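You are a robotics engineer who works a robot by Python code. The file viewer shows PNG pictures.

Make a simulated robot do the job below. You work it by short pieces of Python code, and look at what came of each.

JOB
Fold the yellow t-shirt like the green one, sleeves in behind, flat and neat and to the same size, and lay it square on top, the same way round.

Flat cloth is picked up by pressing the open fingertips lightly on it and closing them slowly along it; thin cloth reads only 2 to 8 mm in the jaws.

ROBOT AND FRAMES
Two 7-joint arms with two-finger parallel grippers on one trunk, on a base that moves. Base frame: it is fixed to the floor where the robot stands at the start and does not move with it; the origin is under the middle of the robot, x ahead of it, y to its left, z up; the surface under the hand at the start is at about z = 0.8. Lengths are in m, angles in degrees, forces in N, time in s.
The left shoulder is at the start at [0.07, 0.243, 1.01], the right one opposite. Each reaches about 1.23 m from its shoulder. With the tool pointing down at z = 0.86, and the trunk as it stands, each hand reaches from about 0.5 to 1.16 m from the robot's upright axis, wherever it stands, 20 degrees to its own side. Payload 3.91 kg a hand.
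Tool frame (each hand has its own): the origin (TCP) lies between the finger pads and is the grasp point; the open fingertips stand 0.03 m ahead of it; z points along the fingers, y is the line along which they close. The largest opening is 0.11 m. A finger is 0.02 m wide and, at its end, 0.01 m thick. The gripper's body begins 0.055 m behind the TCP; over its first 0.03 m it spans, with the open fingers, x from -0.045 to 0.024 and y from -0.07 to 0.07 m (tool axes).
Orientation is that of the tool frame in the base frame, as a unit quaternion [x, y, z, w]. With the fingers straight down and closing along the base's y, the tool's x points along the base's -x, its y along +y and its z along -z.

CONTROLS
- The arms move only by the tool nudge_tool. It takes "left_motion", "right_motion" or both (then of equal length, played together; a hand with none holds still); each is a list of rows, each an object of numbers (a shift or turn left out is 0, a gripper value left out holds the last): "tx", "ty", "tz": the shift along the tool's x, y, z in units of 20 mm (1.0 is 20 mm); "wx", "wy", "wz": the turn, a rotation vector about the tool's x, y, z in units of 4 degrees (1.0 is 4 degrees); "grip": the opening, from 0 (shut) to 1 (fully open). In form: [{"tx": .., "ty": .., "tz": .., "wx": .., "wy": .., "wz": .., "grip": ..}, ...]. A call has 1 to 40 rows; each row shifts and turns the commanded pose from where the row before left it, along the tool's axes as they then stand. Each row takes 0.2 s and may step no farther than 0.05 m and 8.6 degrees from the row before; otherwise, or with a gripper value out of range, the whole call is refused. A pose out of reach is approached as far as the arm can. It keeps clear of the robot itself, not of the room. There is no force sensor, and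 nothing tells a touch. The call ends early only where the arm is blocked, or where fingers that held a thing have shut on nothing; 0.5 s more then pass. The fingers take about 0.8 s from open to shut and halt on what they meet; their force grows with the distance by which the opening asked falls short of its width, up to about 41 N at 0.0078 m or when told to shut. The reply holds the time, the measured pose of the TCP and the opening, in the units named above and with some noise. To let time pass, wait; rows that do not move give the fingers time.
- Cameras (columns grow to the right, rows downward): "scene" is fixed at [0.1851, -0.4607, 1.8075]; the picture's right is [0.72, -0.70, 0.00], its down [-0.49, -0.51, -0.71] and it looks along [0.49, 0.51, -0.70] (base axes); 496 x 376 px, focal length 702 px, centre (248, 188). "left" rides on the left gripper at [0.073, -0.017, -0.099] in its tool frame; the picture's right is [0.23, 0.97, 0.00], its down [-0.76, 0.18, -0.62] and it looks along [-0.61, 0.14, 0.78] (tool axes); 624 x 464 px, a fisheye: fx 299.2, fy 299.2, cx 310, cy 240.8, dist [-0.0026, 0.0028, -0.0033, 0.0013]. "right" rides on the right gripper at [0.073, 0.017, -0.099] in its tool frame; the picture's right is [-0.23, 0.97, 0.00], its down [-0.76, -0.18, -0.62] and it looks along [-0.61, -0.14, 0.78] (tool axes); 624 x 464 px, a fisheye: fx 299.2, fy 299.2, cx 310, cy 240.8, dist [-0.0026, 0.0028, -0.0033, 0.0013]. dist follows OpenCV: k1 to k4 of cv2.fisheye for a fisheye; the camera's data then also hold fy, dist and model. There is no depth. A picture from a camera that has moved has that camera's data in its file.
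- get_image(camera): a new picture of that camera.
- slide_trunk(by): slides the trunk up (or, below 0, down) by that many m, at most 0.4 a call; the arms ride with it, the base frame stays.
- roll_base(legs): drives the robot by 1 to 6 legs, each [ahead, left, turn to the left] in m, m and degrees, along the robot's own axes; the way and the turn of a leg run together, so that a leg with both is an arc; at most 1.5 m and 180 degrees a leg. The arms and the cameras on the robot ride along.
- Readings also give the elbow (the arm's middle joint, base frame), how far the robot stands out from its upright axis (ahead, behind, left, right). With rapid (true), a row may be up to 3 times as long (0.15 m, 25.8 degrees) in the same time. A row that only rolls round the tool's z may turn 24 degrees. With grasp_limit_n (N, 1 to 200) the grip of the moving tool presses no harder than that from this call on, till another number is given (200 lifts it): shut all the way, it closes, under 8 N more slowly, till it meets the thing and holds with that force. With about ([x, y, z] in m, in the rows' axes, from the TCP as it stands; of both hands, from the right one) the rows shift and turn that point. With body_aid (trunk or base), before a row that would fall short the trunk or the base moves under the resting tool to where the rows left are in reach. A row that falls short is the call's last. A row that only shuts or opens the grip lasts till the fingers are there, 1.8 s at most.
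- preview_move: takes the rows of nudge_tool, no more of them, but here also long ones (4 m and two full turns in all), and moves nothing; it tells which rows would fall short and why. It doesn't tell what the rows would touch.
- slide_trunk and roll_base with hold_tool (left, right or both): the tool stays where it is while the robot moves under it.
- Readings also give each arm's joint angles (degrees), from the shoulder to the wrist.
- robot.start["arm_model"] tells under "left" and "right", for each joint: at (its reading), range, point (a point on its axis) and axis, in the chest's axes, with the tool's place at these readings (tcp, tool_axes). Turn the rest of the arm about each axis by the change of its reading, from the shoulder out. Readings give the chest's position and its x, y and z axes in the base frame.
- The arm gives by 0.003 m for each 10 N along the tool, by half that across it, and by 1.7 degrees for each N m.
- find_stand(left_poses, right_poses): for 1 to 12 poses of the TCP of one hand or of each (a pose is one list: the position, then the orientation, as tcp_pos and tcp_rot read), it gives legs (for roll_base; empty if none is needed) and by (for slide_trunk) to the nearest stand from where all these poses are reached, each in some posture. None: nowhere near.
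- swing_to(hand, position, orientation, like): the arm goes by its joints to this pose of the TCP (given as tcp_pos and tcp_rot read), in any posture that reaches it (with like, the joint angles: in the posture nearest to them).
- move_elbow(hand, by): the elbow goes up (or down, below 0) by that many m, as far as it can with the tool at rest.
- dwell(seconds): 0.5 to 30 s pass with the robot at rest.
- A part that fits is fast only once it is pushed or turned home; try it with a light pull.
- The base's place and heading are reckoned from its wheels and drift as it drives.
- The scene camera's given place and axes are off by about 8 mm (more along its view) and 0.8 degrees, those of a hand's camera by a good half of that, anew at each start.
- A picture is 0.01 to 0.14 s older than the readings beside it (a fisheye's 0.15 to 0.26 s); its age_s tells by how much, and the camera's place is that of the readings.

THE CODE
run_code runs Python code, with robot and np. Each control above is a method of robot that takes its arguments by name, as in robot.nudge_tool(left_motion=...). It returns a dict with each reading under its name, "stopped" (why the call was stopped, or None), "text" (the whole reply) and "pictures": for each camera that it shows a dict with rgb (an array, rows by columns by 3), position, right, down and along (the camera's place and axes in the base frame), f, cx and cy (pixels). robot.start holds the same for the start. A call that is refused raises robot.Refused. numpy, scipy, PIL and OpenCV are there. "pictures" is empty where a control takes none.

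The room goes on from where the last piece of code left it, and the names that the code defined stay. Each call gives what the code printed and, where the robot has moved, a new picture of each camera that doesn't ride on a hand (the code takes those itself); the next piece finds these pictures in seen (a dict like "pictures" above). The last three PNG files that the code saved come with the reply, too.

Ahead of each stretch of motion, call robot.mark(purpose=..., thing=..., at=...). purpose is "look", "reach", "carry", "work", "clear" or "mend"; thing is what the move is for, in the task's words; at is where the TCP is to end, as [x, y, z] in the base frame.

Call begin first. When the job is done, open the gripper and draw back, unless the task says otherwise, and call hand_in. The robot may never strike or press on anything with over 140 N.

Request:
begin()

```text
The code runs in /workdir/runs/start0.
time: 0.0
left_tcp_pos: [0.7495, 0.3343, 1.1277]
left_tcp_rot: [0.0, 1.0, 0.0, 0.0]
left_grip_width: 0.11
left_joint angles: [130.4, 51.5, -111.1, 97.2, 115.1, -98.2, 43.0]
left_elbow: [0.356, 0.644, 1.236]
right_tcp_pos: [0.6769, -0.1598, 1.0772]
right_tcp_rot: [0.0, 1.0, 0.0, 0.0]
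right_grip_width: 0.11
right_joint angles: [115.6, 45.0, -92.2, 110.3, -67.8, 98.3, -113.4]
right_elbow: [0.439, -0.598, 1.186]
trunk travel left (down, up): [-0.455, 0.485]
robot x, y, heading: [0.0012, -0.0013, 0.1]
stands out: [0.81, 0.27, 0.74, 0.68]
chest position: [0.0092, 0.0008, 1.0095]
chest axes: [[1.0, 0.0, -0.0091], [0.0, 1.0, -0.0008], [0.0091, 0.0008, 1.0]]
at 0 s; pictures: scene
```

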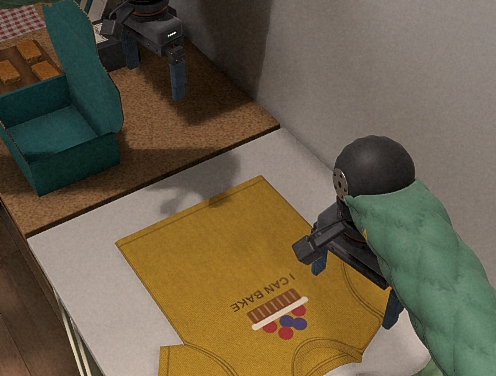

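```python
from PIL import Image
import json
print(robot.start.keys())
for c in ['scene','left','right']:
    r=robot.get_image(camera=c)
    p=r['pictures'][c]
    print(c,{k:v for k,v in p.items() if k!='rgb'})
    im=Image.fromarray(p['rgb']); im=im.resize((im.width*2,im.height*2),Image.LANCZOS); im.save(c+'.png')
print(r['text'])
print(robot.start['arm_model'])
```

```text
dict_keys(['stopped', 'text', 'time', 'left_tcp_pos', 'left_tcp_rot', 'left_grip_width', 'left_joint angles', 'left_elbow', 'right_tcp_pos', 'right_tcp_rot', 'right_grip_width', 'right_joint angles', 'right_elbow', 'trunk travel left (down, up)', 'robot x, y, heading', 'stands out', 'chest position', 'chest axes', 'pictures', 'arm_model'])
scene {'position': array([ 0.1851, -0.4607,  1.8075]), 'right': array([ 0.7169, -0.6971,  0.    ]), 'down': array([-0.4912, -0.5052, -0.7095]), 'along': array([ 0.4946,  0.5087, -0.7047]), 'f': 701.6, 'cx': 248.0, 'cy': 188.0, 'age_s': 0.089}
left {'position': array([0.6756, 0.3172, 1.2262]), 'right': array([-2.277e-01,  9.737e-01,  2.000e-04]), 'down': array([0.7628, 0.1783, 0.6215]), 'along': array([ 0.6052,  0.1417, -0.7834]), 'f': 299.2, 'cx': 310.0, 'cy': 240.8, 'fy': 299.2, 'dist': array([-0.0026,  0.0028, -0.0033,  0.0013]), 'model': 'fisheye', 'age_s': 0.219}
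right {'position': array([ 0.6044, -0.1425,  1.176 ]), 'right': array([ 0.2275,  0.9738, -0.001 ]), 'down': array([ 0.7625, -0.1774,  0.6223]), 'along': array([ 0.6057, -0.1423, -0.7828]), 'f': 299.2, 'cx': 310.0, 'cy': 240.8, 'fy': 299.2, 'dist': array([-0.0026,  0.0028, -0.0033,  0.0013]), 'model': 'fisheye', 'age_s': 0.203}
taken
{'left': {'at': [130.42, 51.49, -111.06, 97.24, 115.14, -98.15, 43.0], 'range': [[-66.0, 170.0], [-23.0, 147.0], [-147.0, 147.0], [2.0, 144.0], [-164.0, 164.0], [-115.0, 115.0], [-172.0, 172.0]], 'point': [[0.0608, 0.1551, 0.0014], [0.0608, 0.2417, 0.0015], [0.1371, 0.3686, 0.0678], [0.3444, 0.6431, 0.2302], [0.4806, 0.5613, 0.2707], [0.7256, 0.3322, 0.3228], [0.7265, 0.3322, 0.2678]], 'axis': [[0.0, -1.0, -0.0008], [-0.6553, -0.0006, 0.7554], [-0.4703, -0.7822, -0.4087], [0.3991, 0.2245, -0.889], [-0.7215, 0.6752, -0.1535], [-0.6817, -0.7315, -0.0129], [-0.0174, -0.0014, 0.9998]], 'slides': [False, False, False, False, False, False, False], 'tcp': [0.7289, 0.3324, 0.1328], 'tool_axes': [[-0.9998, -0.0002, -0.0174], [-0.0002, 1.0, 0.0014], [0.0174, 0.0014, -0.9998]]}, 'right': {'at': [115.6, 44.97, -92.16, 110.28, -67.84, 98.33, -113.36], 'range': [[-66.0, 170.0], [-23.0, 147.0], [-147.0, 147.0], [2.0, 144.0], [-164.0, 164.0], [-115.0, 115.0], [-172.0, 172.0]], 'point': [[0.0608, -0.1567, 0.0012], [0.0608, -0.2433, 0.0011], [0.1639, -0.358, 0.0515], [0.4285, -0.5994, 0.1795], [0.5213, -0.4699, 0.2183], [0.6538, -0.1617, 0.2702], [0.6548, -0.1616, 0.2152]], 'axis': [[0.0, -1.0, -0.0008], [0.4402, 0.0007, -0.8979], [0.6352, -0.707, 0.3109], [-0.416, 0.0259, 0.909], [0.3902, 0.908, 0.1527], [-0.9176, 0.3971, -0.0163], [0.0181, 0.0008, -0.9998]], 'slides': [False, False, False, False, False, False, False], 'tcp': [0.6572, -0.1615, 0.0802], 'tool_axes':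 [[-0.9998, 0.0006, -0.0181], [0.0006, 1.0, 0.0008], [0.0181, 0.0008, -0.9998]]}}
at 0 s; pictures: scene.png, left.png, right.png
```

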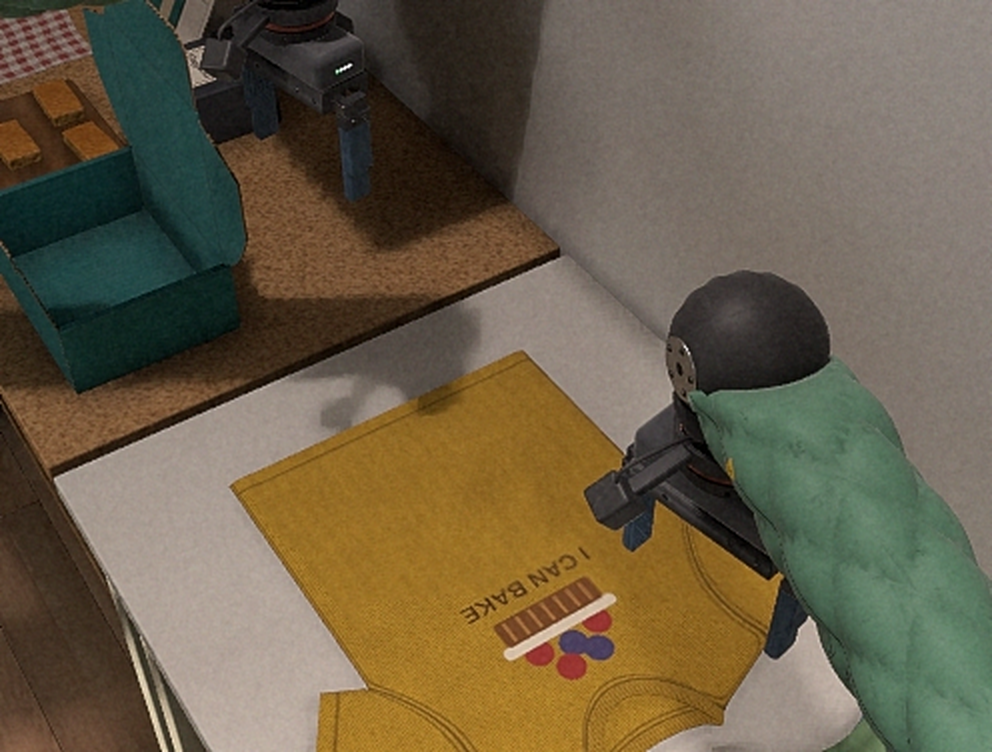

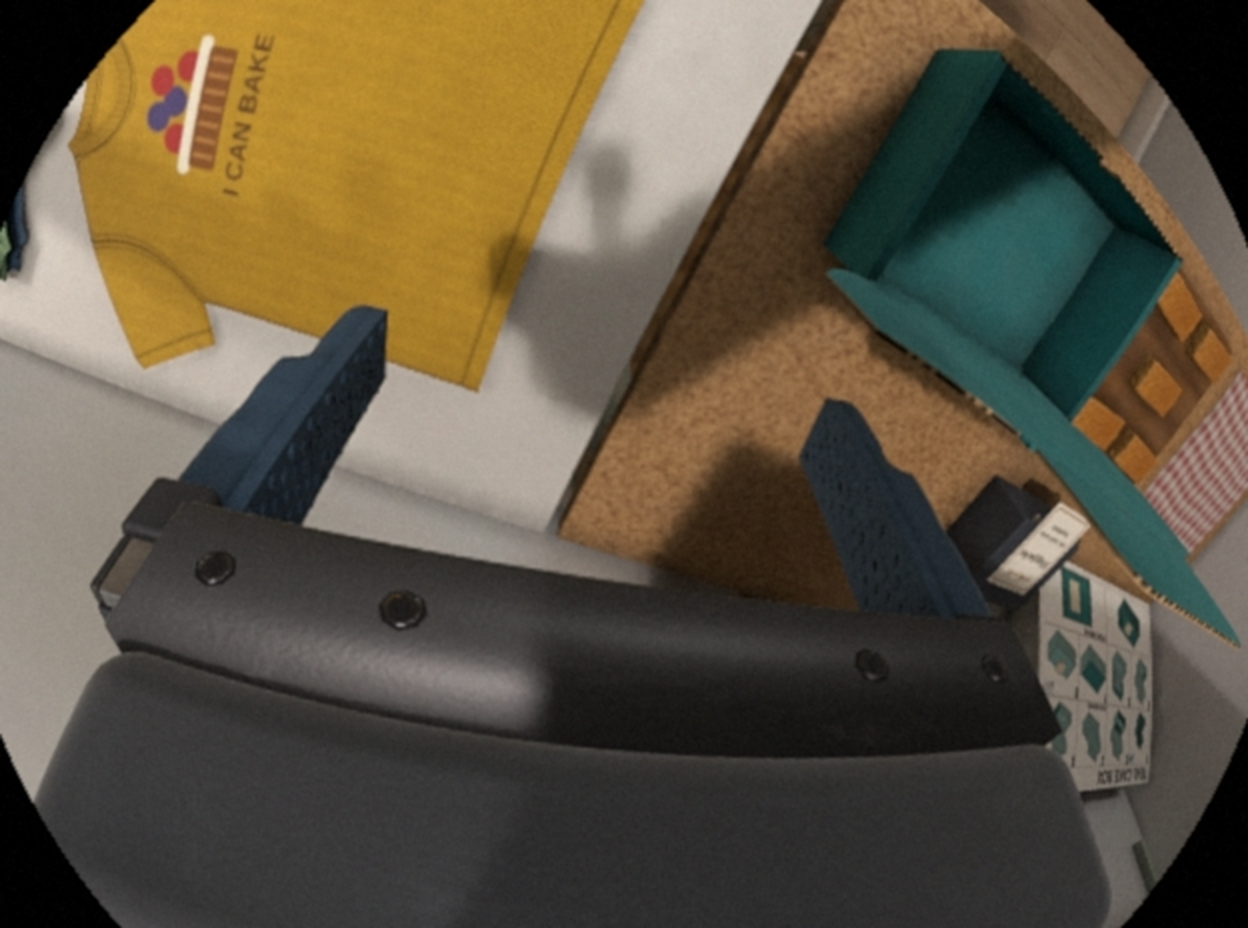

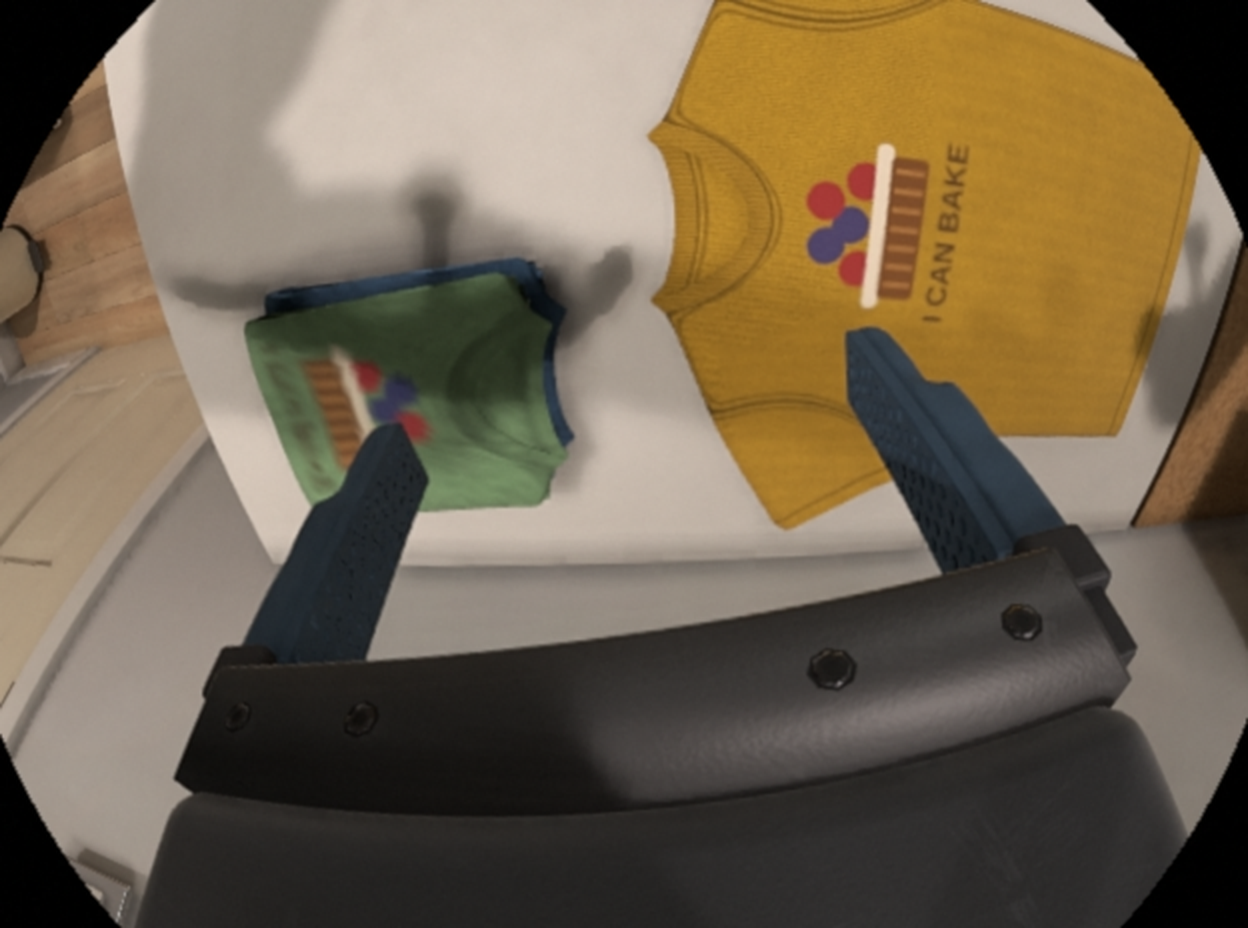

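```python
import cv2
from scipy.spatial.transform import Rotation as Rot
from PIL import ImageDraw
def proj(p,P):
    P=np.asarray(P,float); d=P-p['position']
    x=d@p['right']; y=d@p['down']; z=d@p['along']
    if p.get('model')=='fisheye':
        r=np.hypot(x,y)+1e-12; th=np.arctan2(r,z); k=p['dist']
        td=th*(1+k[0]*th**2+k[1]*th**4+k[2]*th**6+k[3]*th**8)
        return np.stack([p['cx']+p['f']*td*x/r,p['cy']+p['fy']*td*y/r],-1)
    return np.stack([p['cx']+p['f']*x/z,p['cy']+p['f']*y/z],-1)
def ray(p,u,v):
    x=(u-p['cx'])/p['f']; y=(v-p['cy'])/p['f']
    if p.get('model')=='fisheye':
        td=np.hypot(x,y)+1e-12; k=p['dist']; th=td
        for i in range(10): th=td/(1+k[0]*th**2+k[1]*th**4+k[2]*th**6+k[3]*th**8)
        d=p['right']*np.sin(th)*x/td+p['down']*np.sin(th)*y/td+p['along']*np.cos(th)
    else: d=p['right']*x+p['down']*y+p['along']
    return d/np.linalg.norm(d)
def hit(p,u,v,z=0.8):
    d=ray(p,u,v); return p['position']+d*(z-p['position'][2])/d[2]
def tri(obs):
    A=np.zeros((3,3));b=np.zeros(3)
    for p,u,v in obs:
        d=ray(p,u,v);M=np.eye(3)-np.outer(d,d);A+=M;b+=M@p['position']
    X=np.linalg.solve(A,b)
    return X,[np.linalg.norm(np.cross(X-p['position'],ray(p,u,v))) for p,u,v in obs]
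def ortho(p,z=0.8,xr=(0.35,1.15),yr=(-0.65,0.55),s=1000,grid=0.05,name=None):
    xs=np.arange(xr[1],xr[0],-1/s); ys=np.arange(yr[1],yr[0],-1/s)
    X,Y=np.meshgrid(xs,ys,indexing='ij')
    uv=proj(p,np.stack([X,Y,np.full_like(X,z)],-1)).astype(np.float32)
    im=Image.fromarray(cv2.remap(p['rgb'],uv[...,0],uv[...,1],cv2.INTER_CUBIC))
    if grid:
        d=ImageDraw.Draw(im,'RGBA')
        for x in np.arange(np.ceil(xr[0]/grid)*grid,xr[1],grid):
            r=(xr[1]-x)*s; d.line([(0,r),(im.width,r)],fill=(0,255,255,70)); d.text((2,r),'%.2f'%x,fill=(255,0,0,255))
        for y in np.arange(np.ceil(yr[0]/grid)*grid,yr[1],grid):
            c=(yr[1]-y)*s; d.line([(c,0),(c,im.height)],fill=(0,255,255,70)); d.text((c+2,2),'%.2f'%y,fill=(255,0,0,255))
    if name: im.save(name)
    return im
def grab(c,n=1):
    ps=[robot.get_image(camera=c)['pictures'][c] for i in range(n)]
    p=dict(ps[-1]); p['rgb']=np.mean([q['rgb'] for q in ps],0).round().astype(np.uint8)
    for k in ['position','right','down','along']: p[k]=np.mean([q[k] for q in ps],0)
    return p
def show(p,name,k=2,box=None):
    im=Image.fromarray(p['rgb'])
    if box: im=im.crop(box)
    im.resize((int(im.width*k),int(im.height*k)),Image.LANCZOS).save(name)
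P0={c:grab(c,5) for c in ['scene','left','right']}
for c in P0: ortho(P0[c],name='o_'+c+'.png')
```

```text
at 0 s; pictures: o_scene.png, o_left.png, o_right.png
```

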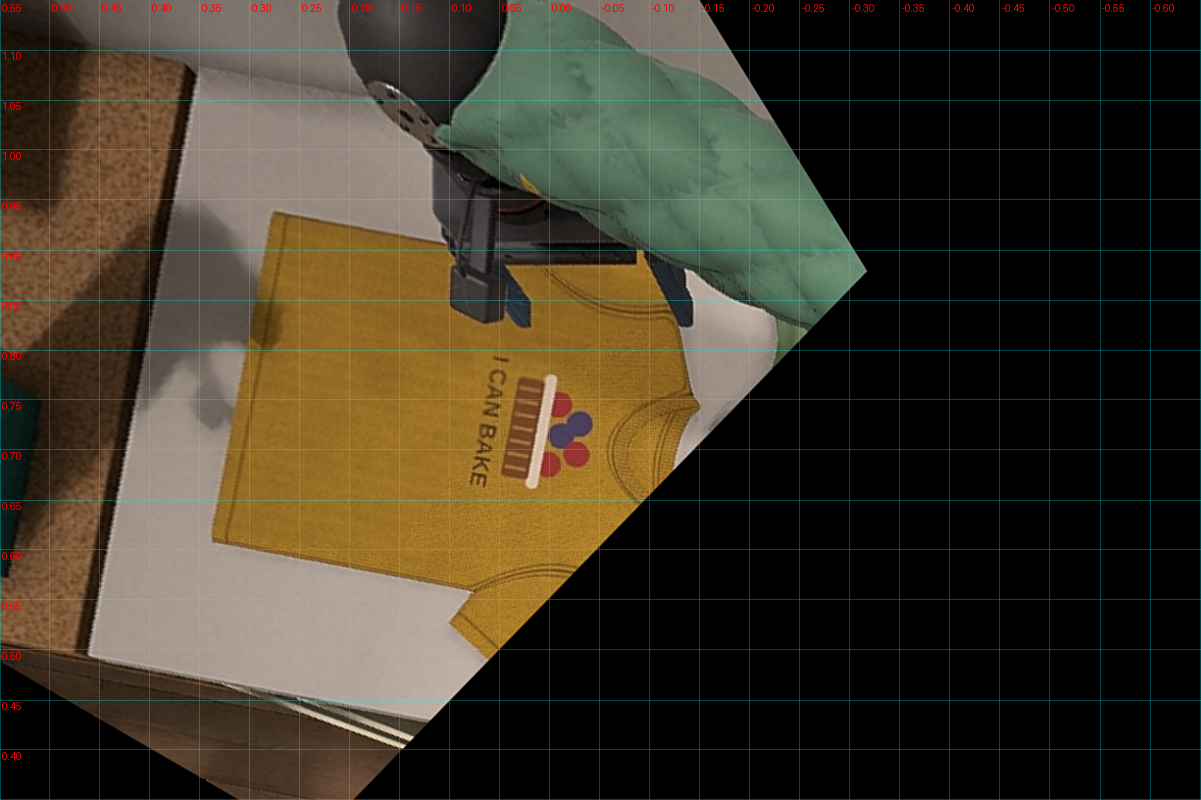

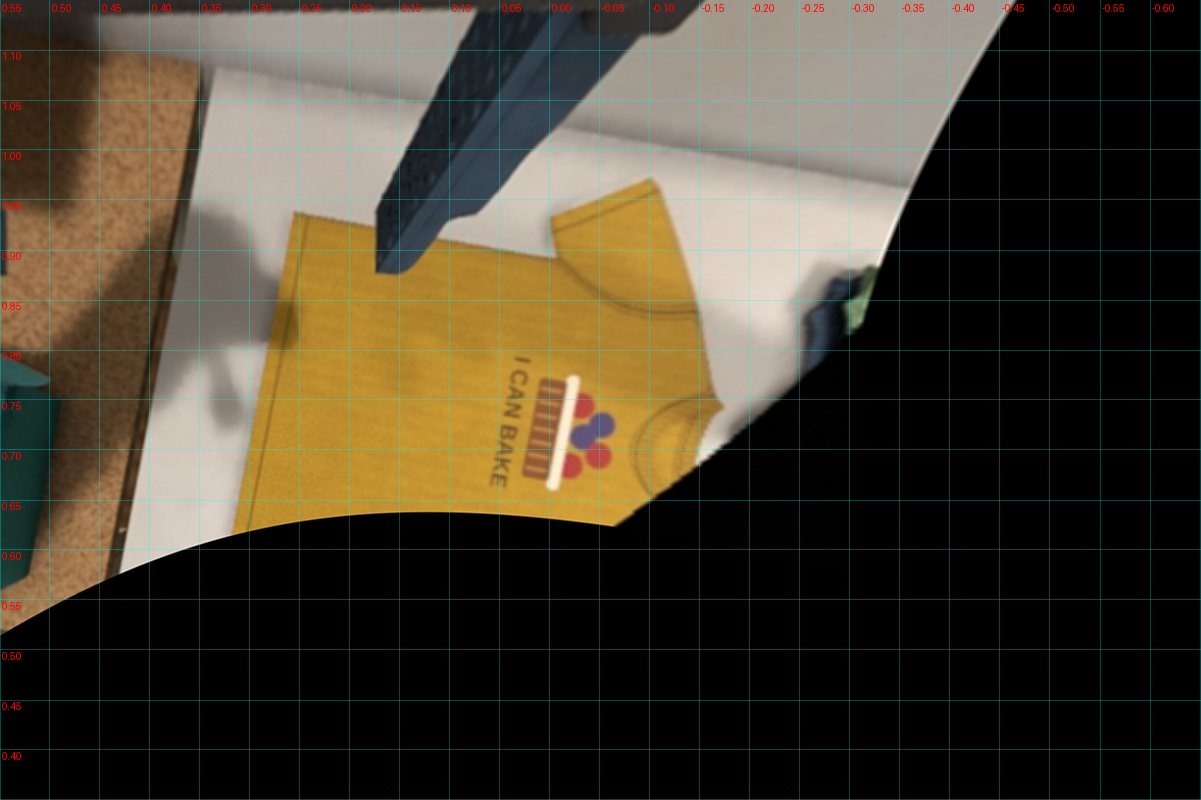

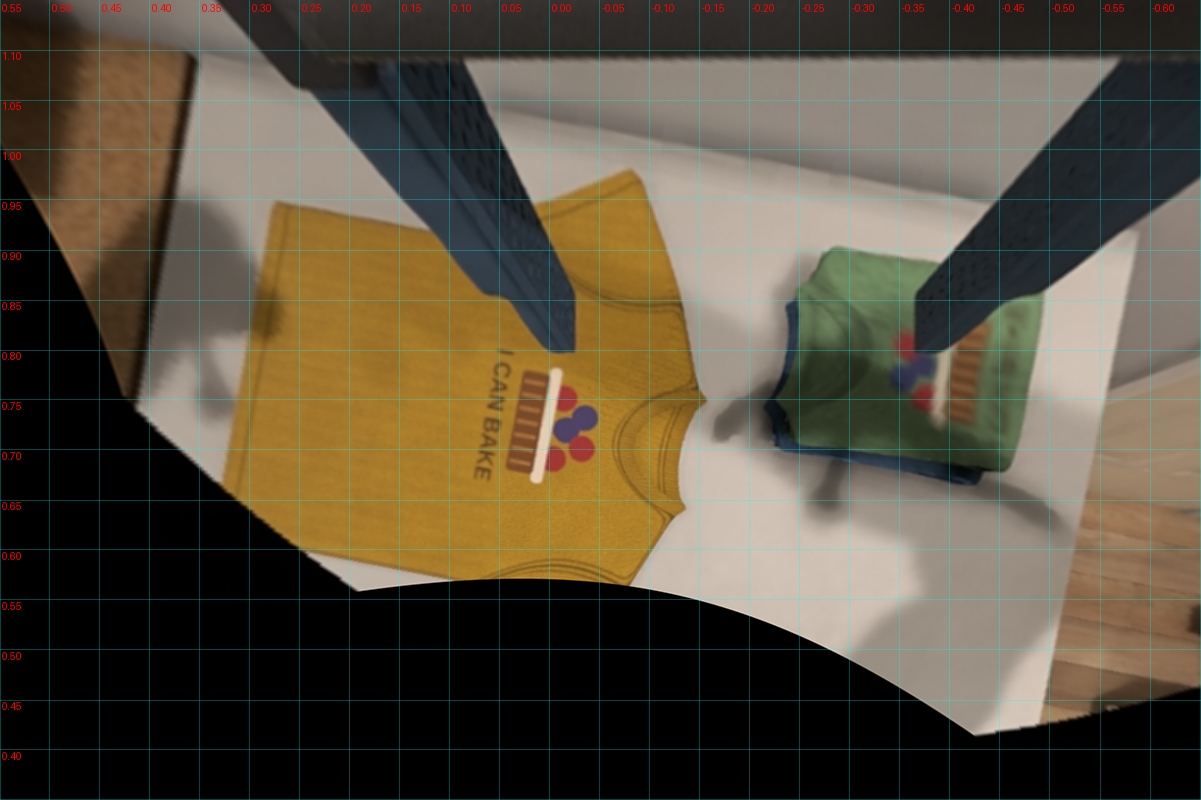

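```python
P0={c:grab(c,12) for c in ['scene','left','right']}
def showg(p,name,k,box,gamma=1.0,step=10):
    a=(255*(p['rgb']/255.)**gamma).astype(np.uint8)
    im=Image.fromarray(a).crop(box); im=im.resize((int(im.width*k),int(im.height*k)),Image.BICUBIC)
    d=ImageDraw.Draw(im,'RGBA')
    for u in range((box[0]//step+1)*step,box[2],step):
        c=(u-box[0]+0.5)*k; d.line([(c,0),(c,6)],fill=(255,0,0,255)); d.text((c-8,8),str(u),fill=(255,0,0,255))
    for v in range((box[1]//step+1)*step,box[3],step):
        c=(v-box[1]+0.5)*k; d.line([(0,c),(6,c)],fill=(255,0,0,255)); d.text((8,c-5),str(v),fill=(255,0,0,255))
    im.save(name)
showg(P0['right'],'a.png',6,(105,110,305,275),0.7)
showg(P0['right'],'b.png',5,(300,0,520,200),0.9)
showg(P0['left'],'c.png',6,(0,0,180,200),0.8)
```

```text
at 0 s; pictures: a.png, b.png, c.png
```

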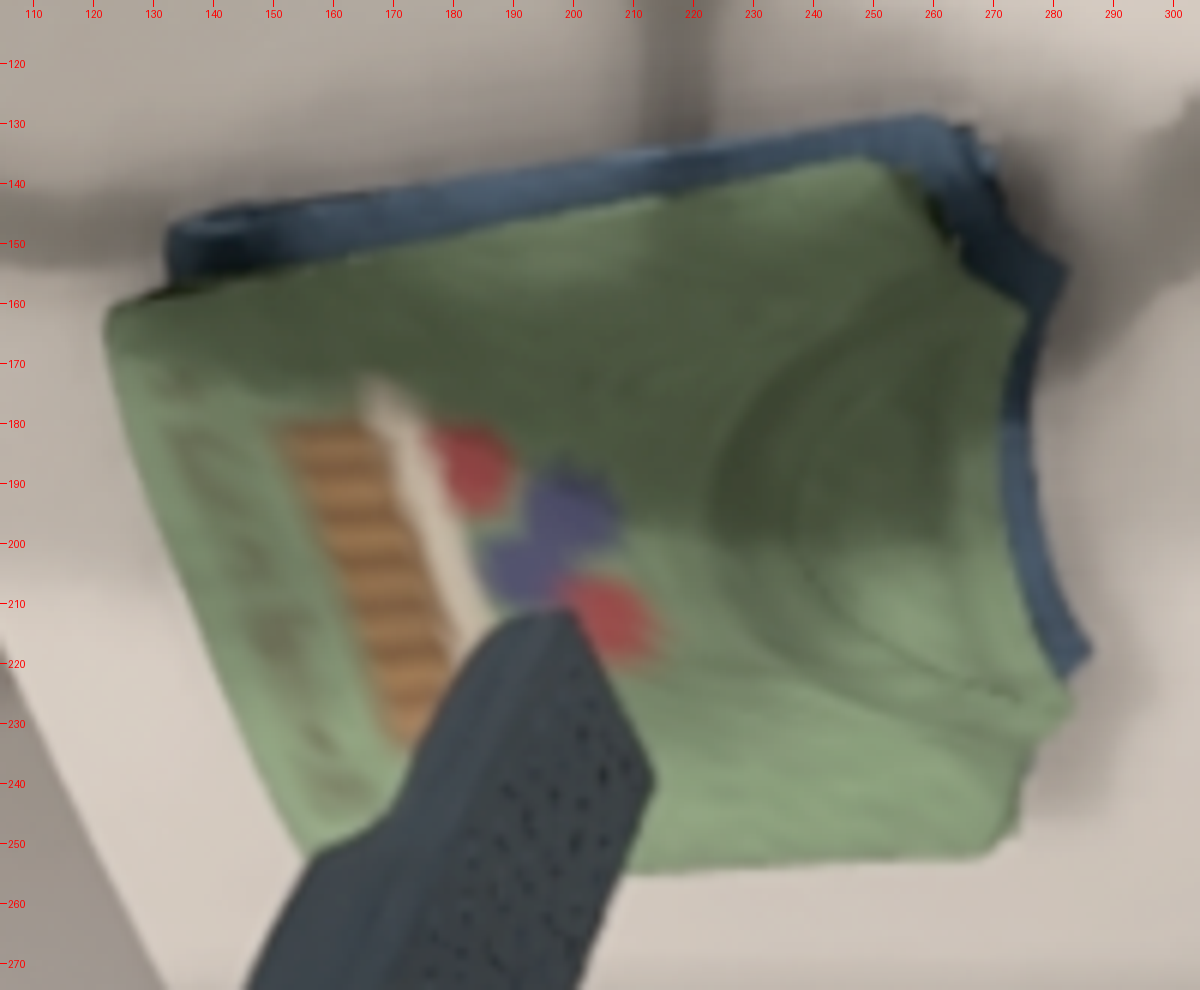

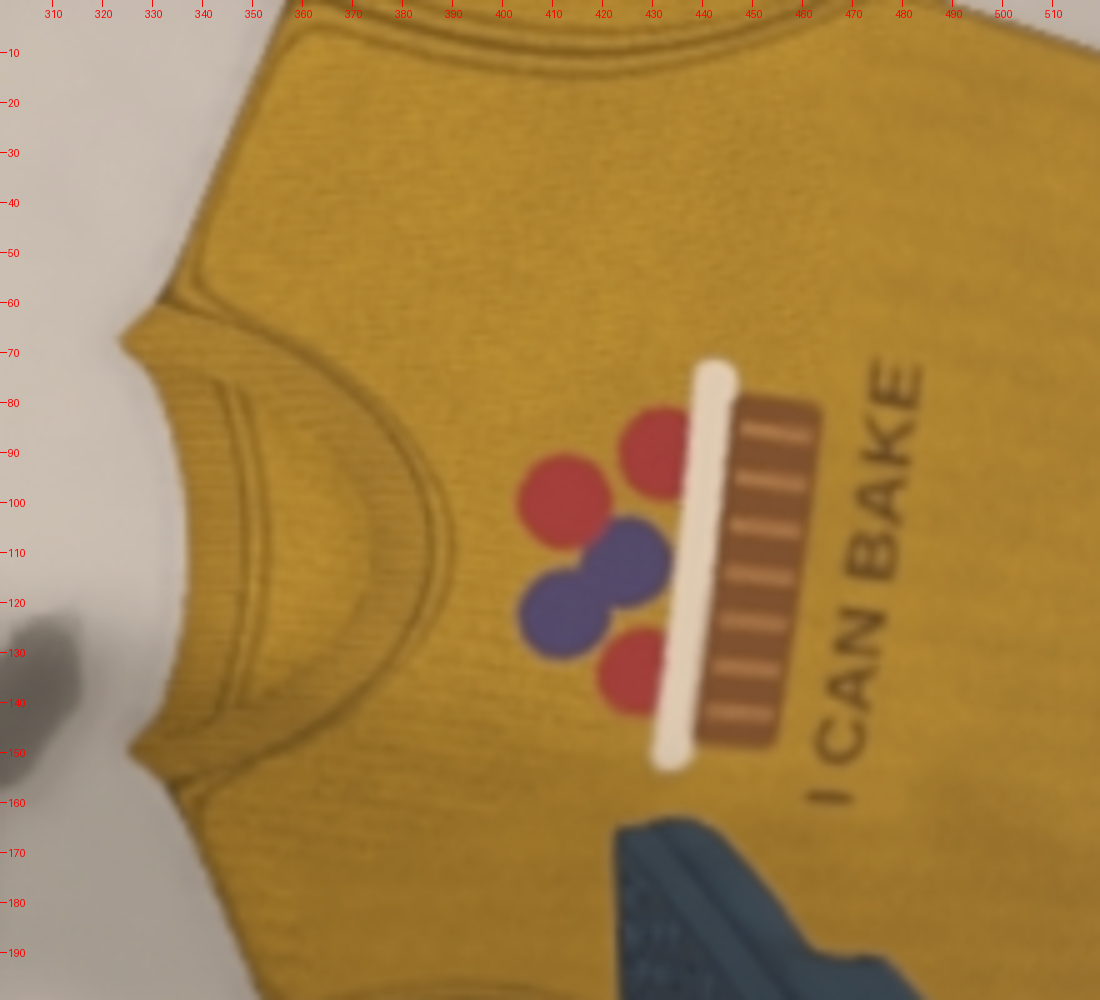

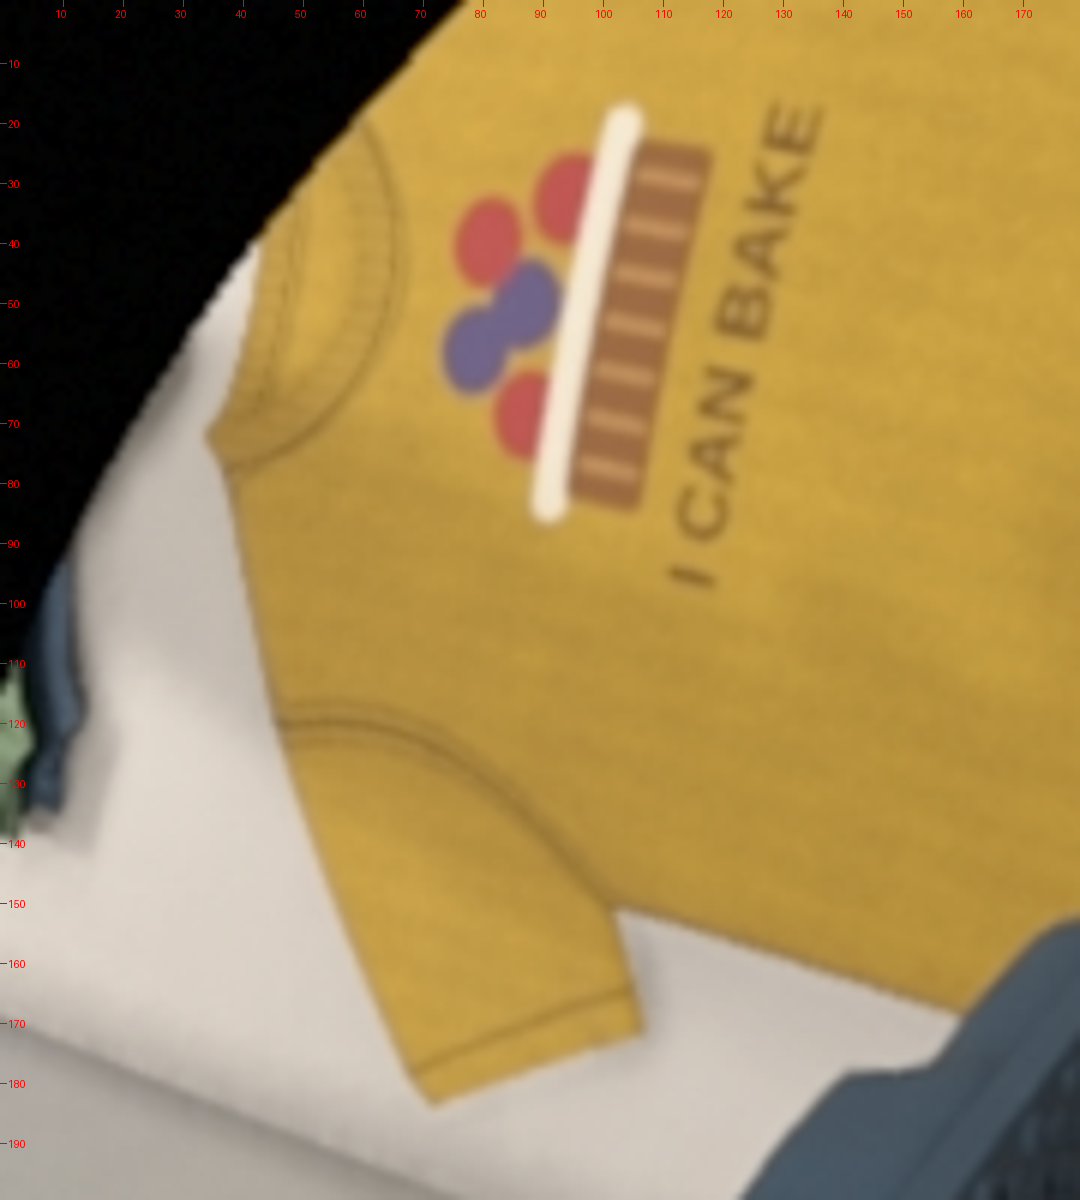

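```python
from scipy.optimize import least_squares
def patch(p,x,y,z,h,s=2000):
    im=np.array(ortho(p,z,(x-h,x+h),(y-h,y+h),s,grid=0)).astype(np.float32)
    return im
def match(pa,pb,x,y,z=0.8,h=0.018,sr=0.03,s=2000):
    a=patch(pa,x,y,z,h,s); b=patch(pb,x,y,z,h+sr,s)
    r=cv2.matchTemplate(b,a,cv2.TM_CCOEFF_NORMED); _,m,_,loc=cv2.minMaxLoc(r)
    dy=-(loc[0]/s-sr); dx=-(loc[1]/s-sr)
    return np.array([x+dx,y+dy,z]),m
feats={'hemfar':(0.937,0.276),'collarfar':(0.743,-0.148),'barfar':(0.768,0.0),'barnear':(0.665,0.017),'I':(0.788,0.048),'E':(0.67,0.07),'ball':(0.71,-0.025),'pitnear':(0.558,0.077),'shfar':(0.835,-0.124),'tabcorner':(1.08,0.355)}
obs={}
for n,(x,y) in feats.items():
    o={'scene':proj(P0['scene'],[x,y,0.8])}
    for c in ['left','right']:
        X,m=match(P0['scene'],P0[c],x,y)
        print(n,c,np.round(X[:2]-[x,y],4),round(m,2))
        if m>0.8: o[c]=proj(P0[c],X)
    obs[n]=o
showg(P0['scene'],'a.png',6,(100,0,220,120),0.7)
showg(P0['scene'],'b.png',6,(280,220,420,345),0.7)
```

```text
hemfar left [-0.0005 -0.021 ] 0.98
hemfar right [ 0.01  -0.001] 0.98
collarfar left [ 0.0005 -0.0215] 0.94
collarfar right [ 0.0065 -0.0055] 0.97
barfar left [-0.001 -0.022] 0.97
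barfar right [ 0.0065 -0.005 ] 0.98
barnear left [-0.0015 -0.021 ] 0.96
barnear right [ 0.0055 -0.005 ] 0.98
I left [-0.0005 -0.0215] 0.94
I right [ 0.007  -0.0045] 0.95
E left [-0.001 -0.02 ] 0.83
E right [ 0.006 -0.004] 0.85
ball left [-0.001 -0.022] 0.97
ball right [ 0.006 -0.005] 0.98
pitnear left [0.03 0.03] 0.0
pitnear right [0.027 0.03 ] 0.13
shfar left [-0.0075 -0.0045] 0.43
shfar right [-0.0005  0.011 ] 0.45
tabcorner left [-0.001 -0.016] 0.88
tabcorner right [ 0.013 -0.002] 0.96
at 0 s; pictures: a.png, b.png
```

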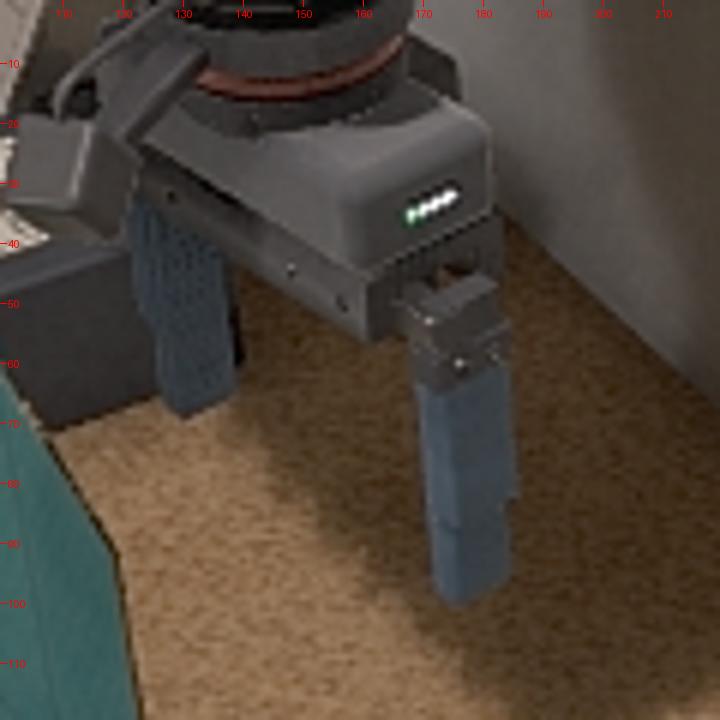

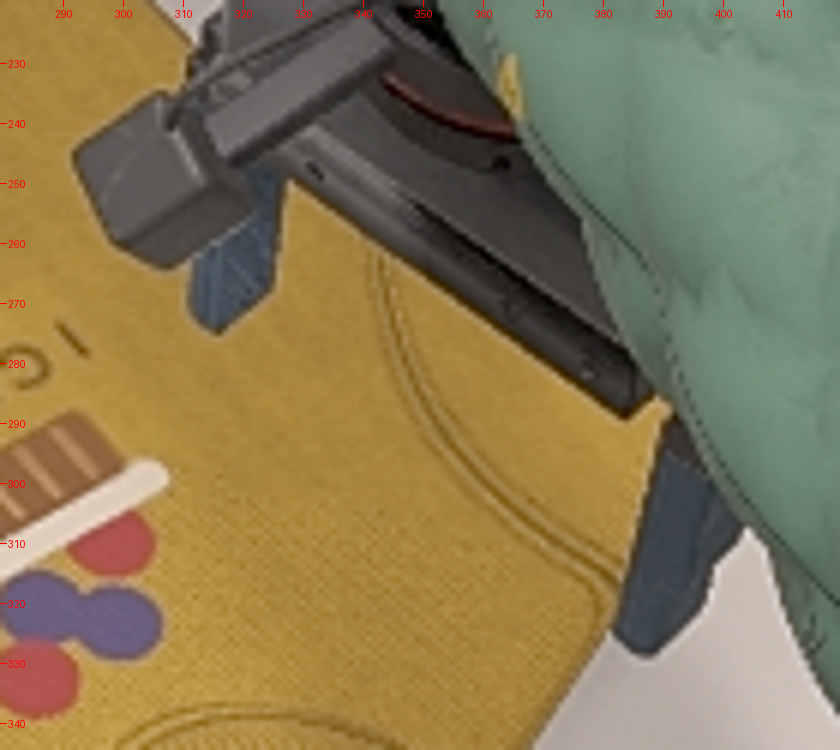

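```python
st=robot.get_image(camera='scene'); print(st.keys())
S0=robot.start
def tp(h,st,loc): return np.array(st[h+'_tcp_pos'])+Rot.from_quat(st[h+'_tcp_rot']).apply(loc)
for h in ['left','right']:
    for sy in [1,-1]:
        for loc in [(0.01,sy*0.055,0.03),(-0.01,sy*0.055,0.03),(0.01,sy*0.065,0.03),(-0.01,sy*0.065,0.03)]:
            print(h,loc,proj(P0['scene'],tp(h,S0,loc)).round(1),proj(P0[h],tp(h,S0,loc)).round(1))
showg(P0['left'],'a.png',4,(140,130,460,260),0.7)
showg(P0['right'],'b.png',4,(160,140,480,270),0.7)
```

```text
dict_keys(['stopped', 'text', 'taken', 'pictures'])
left (0.01, 0.055, 0.03) [134.6  72.8] [416. 206.]
left (-0.01, 0.055, 0.03) [143.8  68.1] [401.5 235.4]
left (0.01, 0.065, 0.03) [131.   70.4] [431.8 210.1]
left (-0.01, 0.065, 0.03) [140.2  65.7] [416.8 238.6]
left (0.01, -0.055, 0.03) [175.8 101.1] [202.8 161.9]
left (-0.01, -0.055, 0.03) [185.1  95.9] [201.2 196.9]
left (0.01, -0.065, 0.03) [179.8 103.8] [183.7 159. ]
left (-0.01, -0.065, 0.03) [189.1  98.6] [183.4 193.8]
right (0.01, 0.055, 0.03) [319.5 278.3] [416.7 158.9]
right (-0.01, 0.055, 0.03) [329.2 270.3] [418.4 194.2]
right (0.01, 0.065, 0.03) [314.  274.2] [435.8 156. ]
right (-0.01, 0.065, 0.03) [323.7 266.2] [436.3 191.1]
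right (0.01, -0.055, 0.03) [383.8 327.3] [202.9 203.2]
right (-0.01, -0.055, 0.03) [393.3 318.2] [217.4 232.9]
right (0.01, -0.065, 0.03) [390.  332.1] [187.2 207.4]
right (-0.01, -0.065, 0.03) [399.6 322.9] [202.2 236.1]
at 0 s; pictures: a.png, b.png
```

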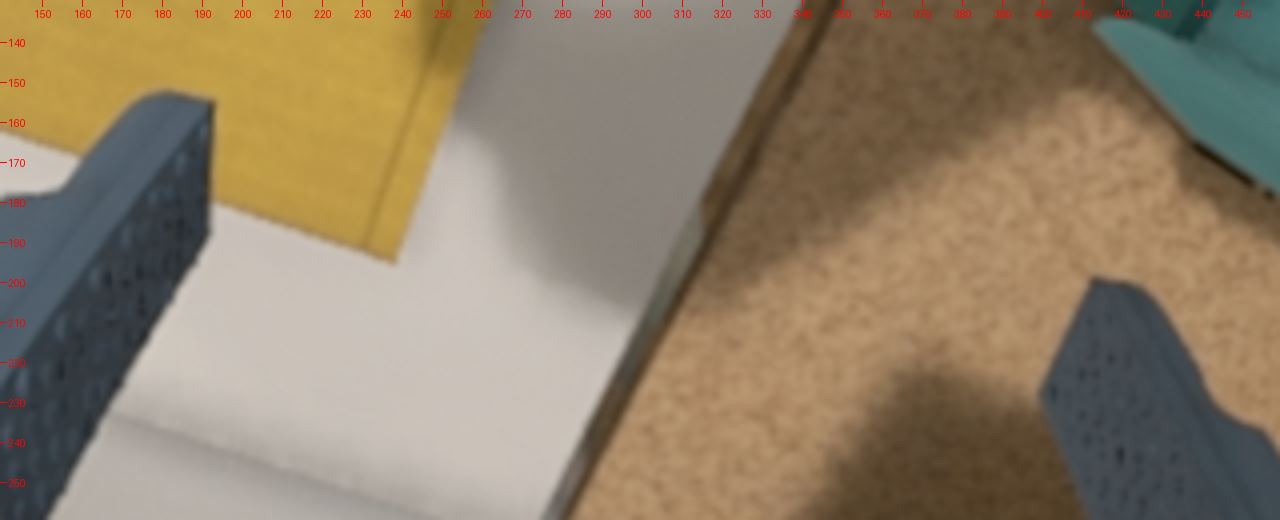

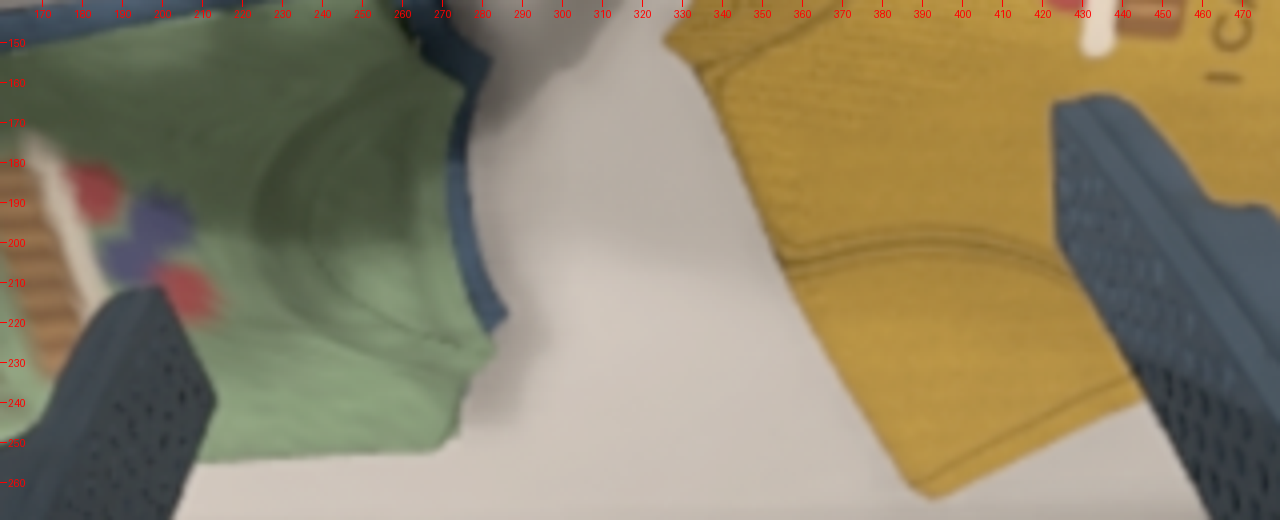

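```python
def corr(p,v):
    q=dict(p); M=np.stack([p['right'],p['down'],p['along']],1)
    U,_,Vt=np.linalg.svd(M); M=U@Vt
    q['position']=p['position']+M@v[:3]; M2=M@Rot.from_rotvec(v[3:]).as_matrix()
    q['right'],q['down'],q['along']=M2.T; return q
del obs['pitnear'],obs['shfar'],obs['tabcorner']
for n,(x,y) in {'slvtip':(0.968,-0.105),'shfar':(0.837,-0.145),'shadow':(0.735,0.322),'shadow2':(0.93,0.35)}.items():
    X,m=match(P0['left'],P0['right'],x,y); print(n,X[:2]-[x,y],m)
    if m>0.85 and 'shadow' not in n: obs[n]={'left':proj(P0['left'],[x,y,0.8]),'right':proj(P0['right'],X)}; feats[n]=(x,y)
fing=[('scene','left',(0.01,1,0),(130,69)),('scene','left',(-0.01,1,0),(138.5,65)),('scene','left',(0.01,-1,0),(171.5,97.5)),
('scene','right',(0.01,1,0),(315.5,275)),('scene','right',(-0.01,1,0),(325,267.5)),('scene','right',(0.01,-1,0),(381.5,324.5)),
('left','left',(0.01,1,0),(412.3,198.7)),('left','left',(-0.01,1,0),(399,227.5)),('left','left',(0.01,-1,0),(193,154.5)),('left','left',(-0.01,-1,0),(192,188)),
('right','right',(0.01,1,0),(422.3,165)),('right','right',(-0.01,1,0),(423.5,199)),('right','right',(0.01,-1,0),(199.5,211)),('right','right',(-0.01,-1,0),(213.5,239.5))]
cams=['scene','left','right']; names=list(obs)
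def res(v):
    r=[]; C={c:corr(P0[c],v[6*i:6*i+6]) for i,c in enumerate(cams)}
    for i,c in enumerate(cams):
        sp,sr=(0.008,0.8) if c=='scene' else (0.004,0.45)
        r+=list(v[6*i:6*i+3]/sp)+list(v[6*i+3:6*i+6]/np.radians(sr))
    z,g,tz=v[18:21]; r+=[g/0.002,tz/0.002]
    for j,n in enumerate(names):
        X=[v[21+2*j],v[22+2*j],z]
        for c,uv in obs[n].items(): r+=list((proj(C[c],X)-uv)/0.4)
    for c,h,l,uv in fing:
        r+=list((proj(C[c],tp(h,S0,(l[0]*0.97,l[1]*(0.055+g),0.03+tz)))-uv)/1.0)
    return np.array(r)
v0=np.r_[np.zeros(18),0.8,0,0,np.ravel([feats[n] for n in names])]
sol=least_squares(res,v0); v=sol.x; cov=np.linalg.inv(sol.jac.T@sol.jac)
CV={c:v[6*i:6*i+6].copy() for i,c in enumerate(cams)}
for c in cams: print(c,(CV[c][:3]*1000).round(1),np.degrees(CV[c][3:]).round(2))
print('z,g,tz',v[18:21],np.sqrt(np.diag(cov))[18:21],sol.cost)
ZT=v[18]
for c in cams: ortho(corr(P0[c],CV[c]),ZT,name='o_'+c+'.png')
```

```text
slvtip [0.0095 0.019 ] 0.9875458478927612
shfar [0.0075 0.0165] 0.9863344430923462
shadow [0.009  0.0135] 0.9391698241233826
shadow2 [0.0115 0.013 ] 0.9883280992507935
scene [0.1 6.2 8.6] [ 0.14  0.33 -0.1 ]
left [1.8 4.7 1.3] [0.06 0.53 0.39]
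right [ 0.1 -2.3  2.4] [ 0.29 -0.14 -0.04]
z,g,tz [ 0.80486453  0.00115874 -0.00099953] [0.00245944 0.00049383 0.00164332] 9.970165591039859
at 0 s; pictures: o_scene.png, o_left.png, o_right.png
```

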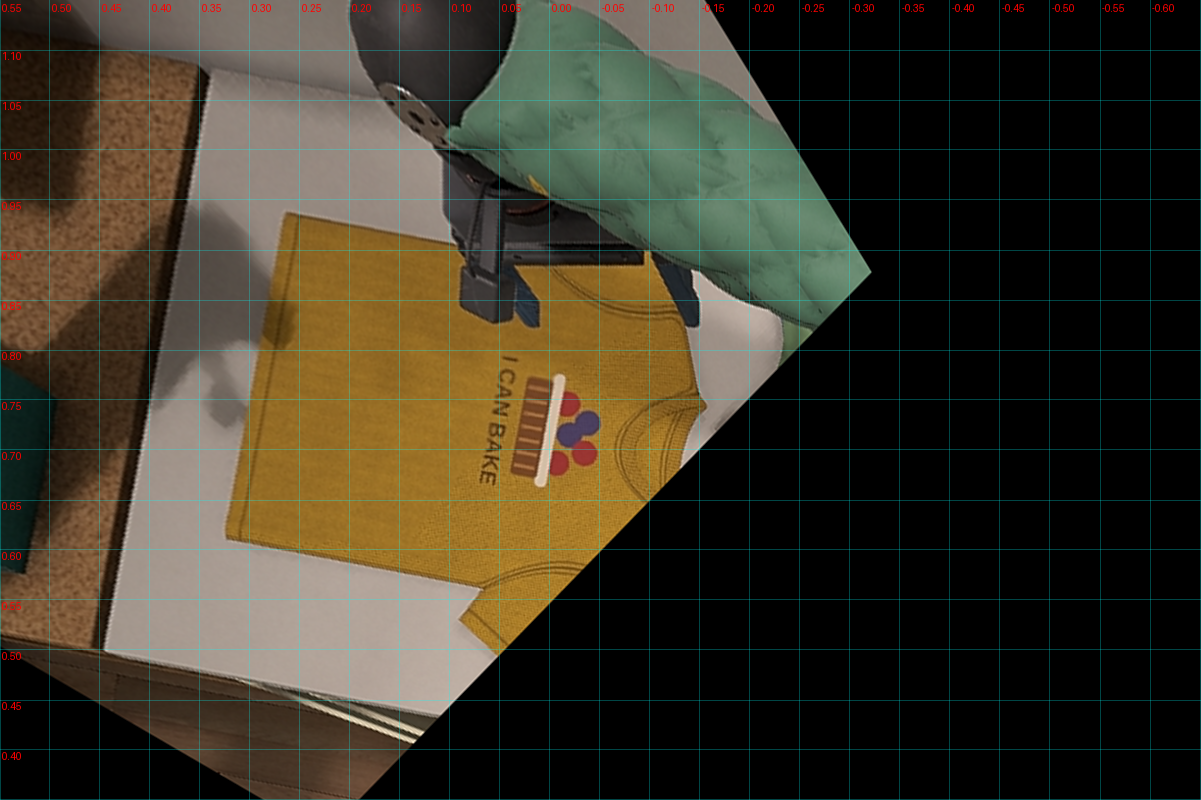

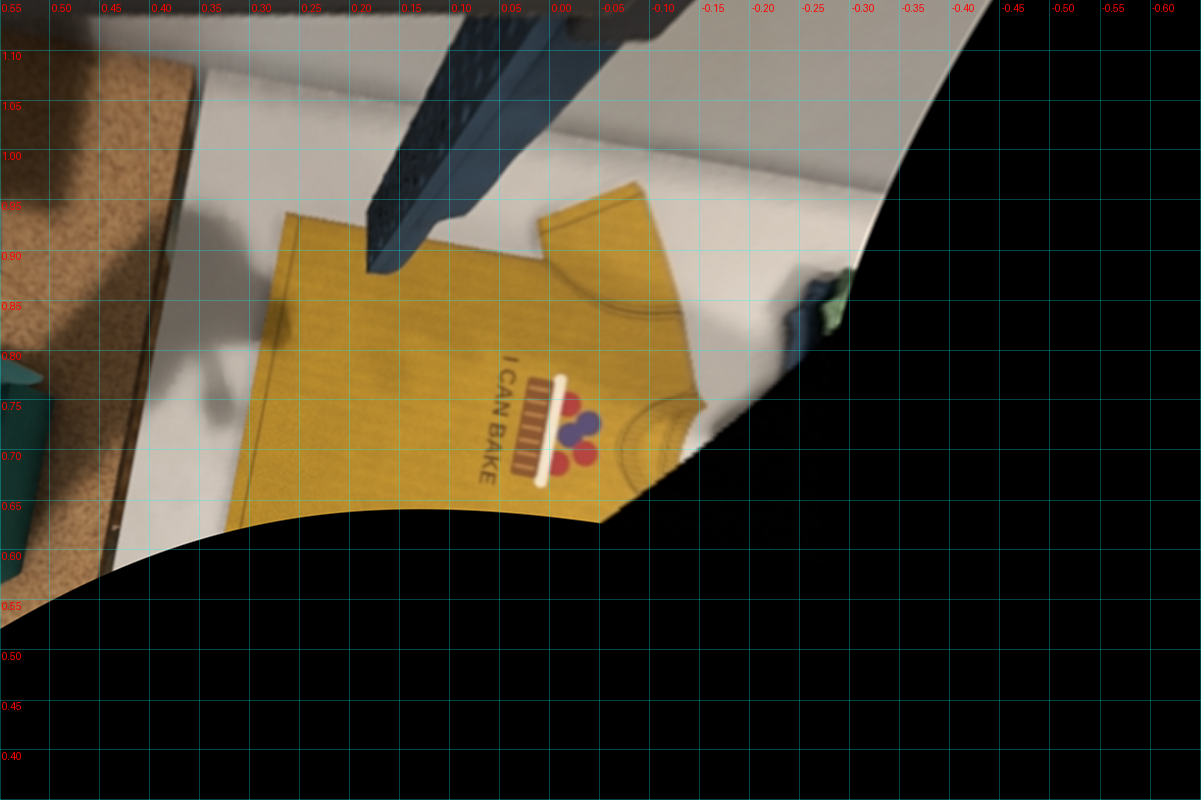

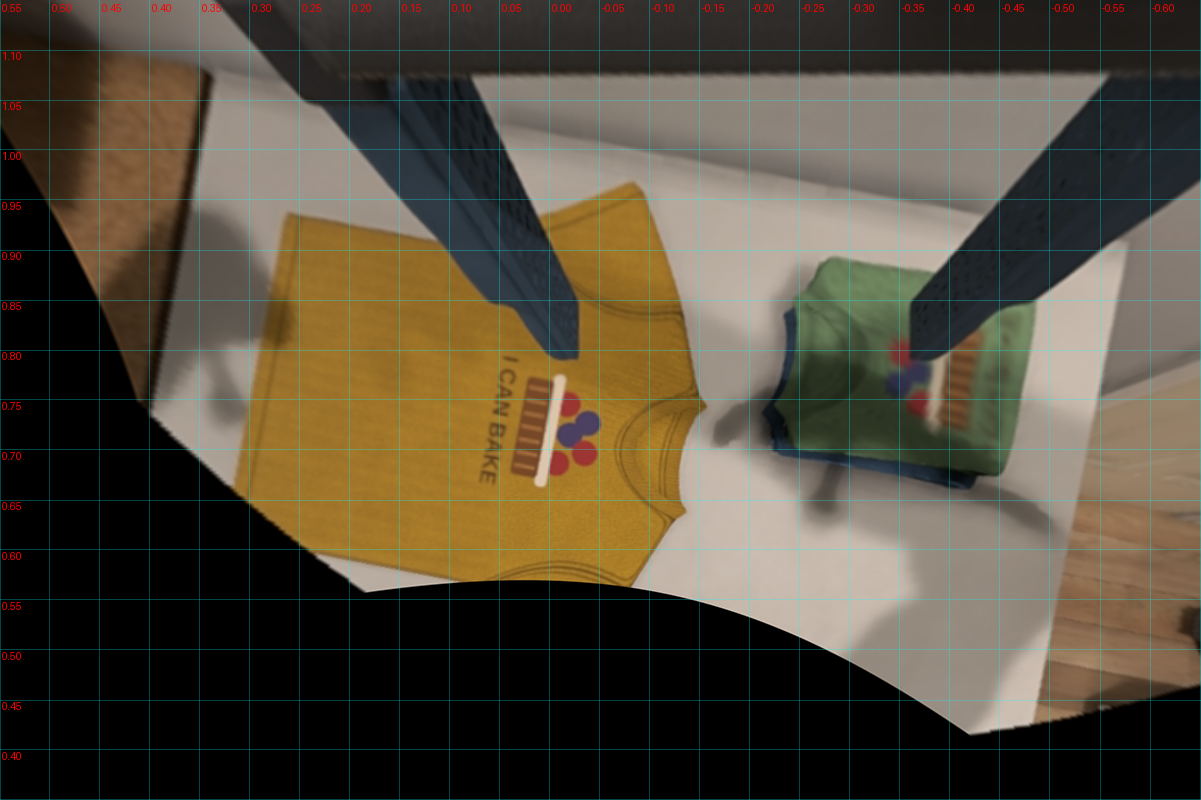

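```python
C0={c:corr(P0[c],CV[c]) for c in cams}
print('green tip',tri([(C0['right'],283.5,227),(C0['left'],5.5,123.5)]))
print('blue tip',tri([(C0['right'],286.5,218),(C0['left'],14,120)]))
ANG=np.radians(-10.5)
EA=np.array([np.cos(ANG),np.sin(ANG),0]); EB=np.array([-np.sin(ANG),np.cos(ANG),0]); EZ=np.array([0,0,1.])
def W(a,b,z): return a*EA+b*EB+z*EZ      # table axes: a away from the robot, b to the left
def T(P): P=np.asarray(P); return np.stack([P@EA,P@EB,P[...,2]],-1)
def ortT(p,z,ar=(0.38,1.05),br=(-0.45,0.58),s=1200,grid=0.05,name=None,gamma=1.0):
    xs=np.arange(ar[1],ar[0],-1/s); ys=np.arange(br[1],br[0],-1/s)
    X,Y=np.meshgrid(xs,ys,indexing='ij')
    uv=proj(p,X[...,None]*EA+Y[...,None]*EB+z*EZ).astype(np.float32)
    a=cv2.remap(p['rgb'],uv[...,0],uv[...,1],cv2.INTER_CUBIC)
    im=Image.fromarray((255*(a/255.)**gamma).astype(np.uint8))
    if grid:
        d=ImageDraw.Draw(im,'RGBA')
        for x in np.arange(np.ceil(ar[0]/grid)*grid,ar[1],grid):
            r=(ar[1]-x)*s; d.line([(0,r),(im.width,r)],fill=(0,255,255,70)); d.text((2,r),'%.2f'%x,fill=(255,0,0,255))
        for y in np.arange(np.ceil(br[0]/grid)*grid,br[1],grid):
            c=(br[1]-y)*s; d.line([(c,0),(c,im.height)],fill=(0,255,255,70)); d.text((c+2,2),'%.2f'%y,fill=(255,0,0,255))
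    if name: im.save(name)
    return im
ortT(C0['right'],ZT,name='a.png'); ortT(C0['scene'],ZT,name='b.png')
ortT(C0['right'],0.835,ar=(0.68,0.98),br=(-0.36,-0.04),s=3000,grid=0.02,name='c.png',gamma=0.7)
```

```text
green tip (array([ 0.83494349, -0.2362398 ,  0.82890393]), [np.float64(0.00040453359691233537), np.float64(0.0004045335969122969)])
blue tip (array([ 0.8362998 , -0.23381523,  0.80558425]), [np.float64(0.0008049981944481533), np.float64(0.000804998194448152)])
at 0 s; pictures: a.png, b.png, c.png
```

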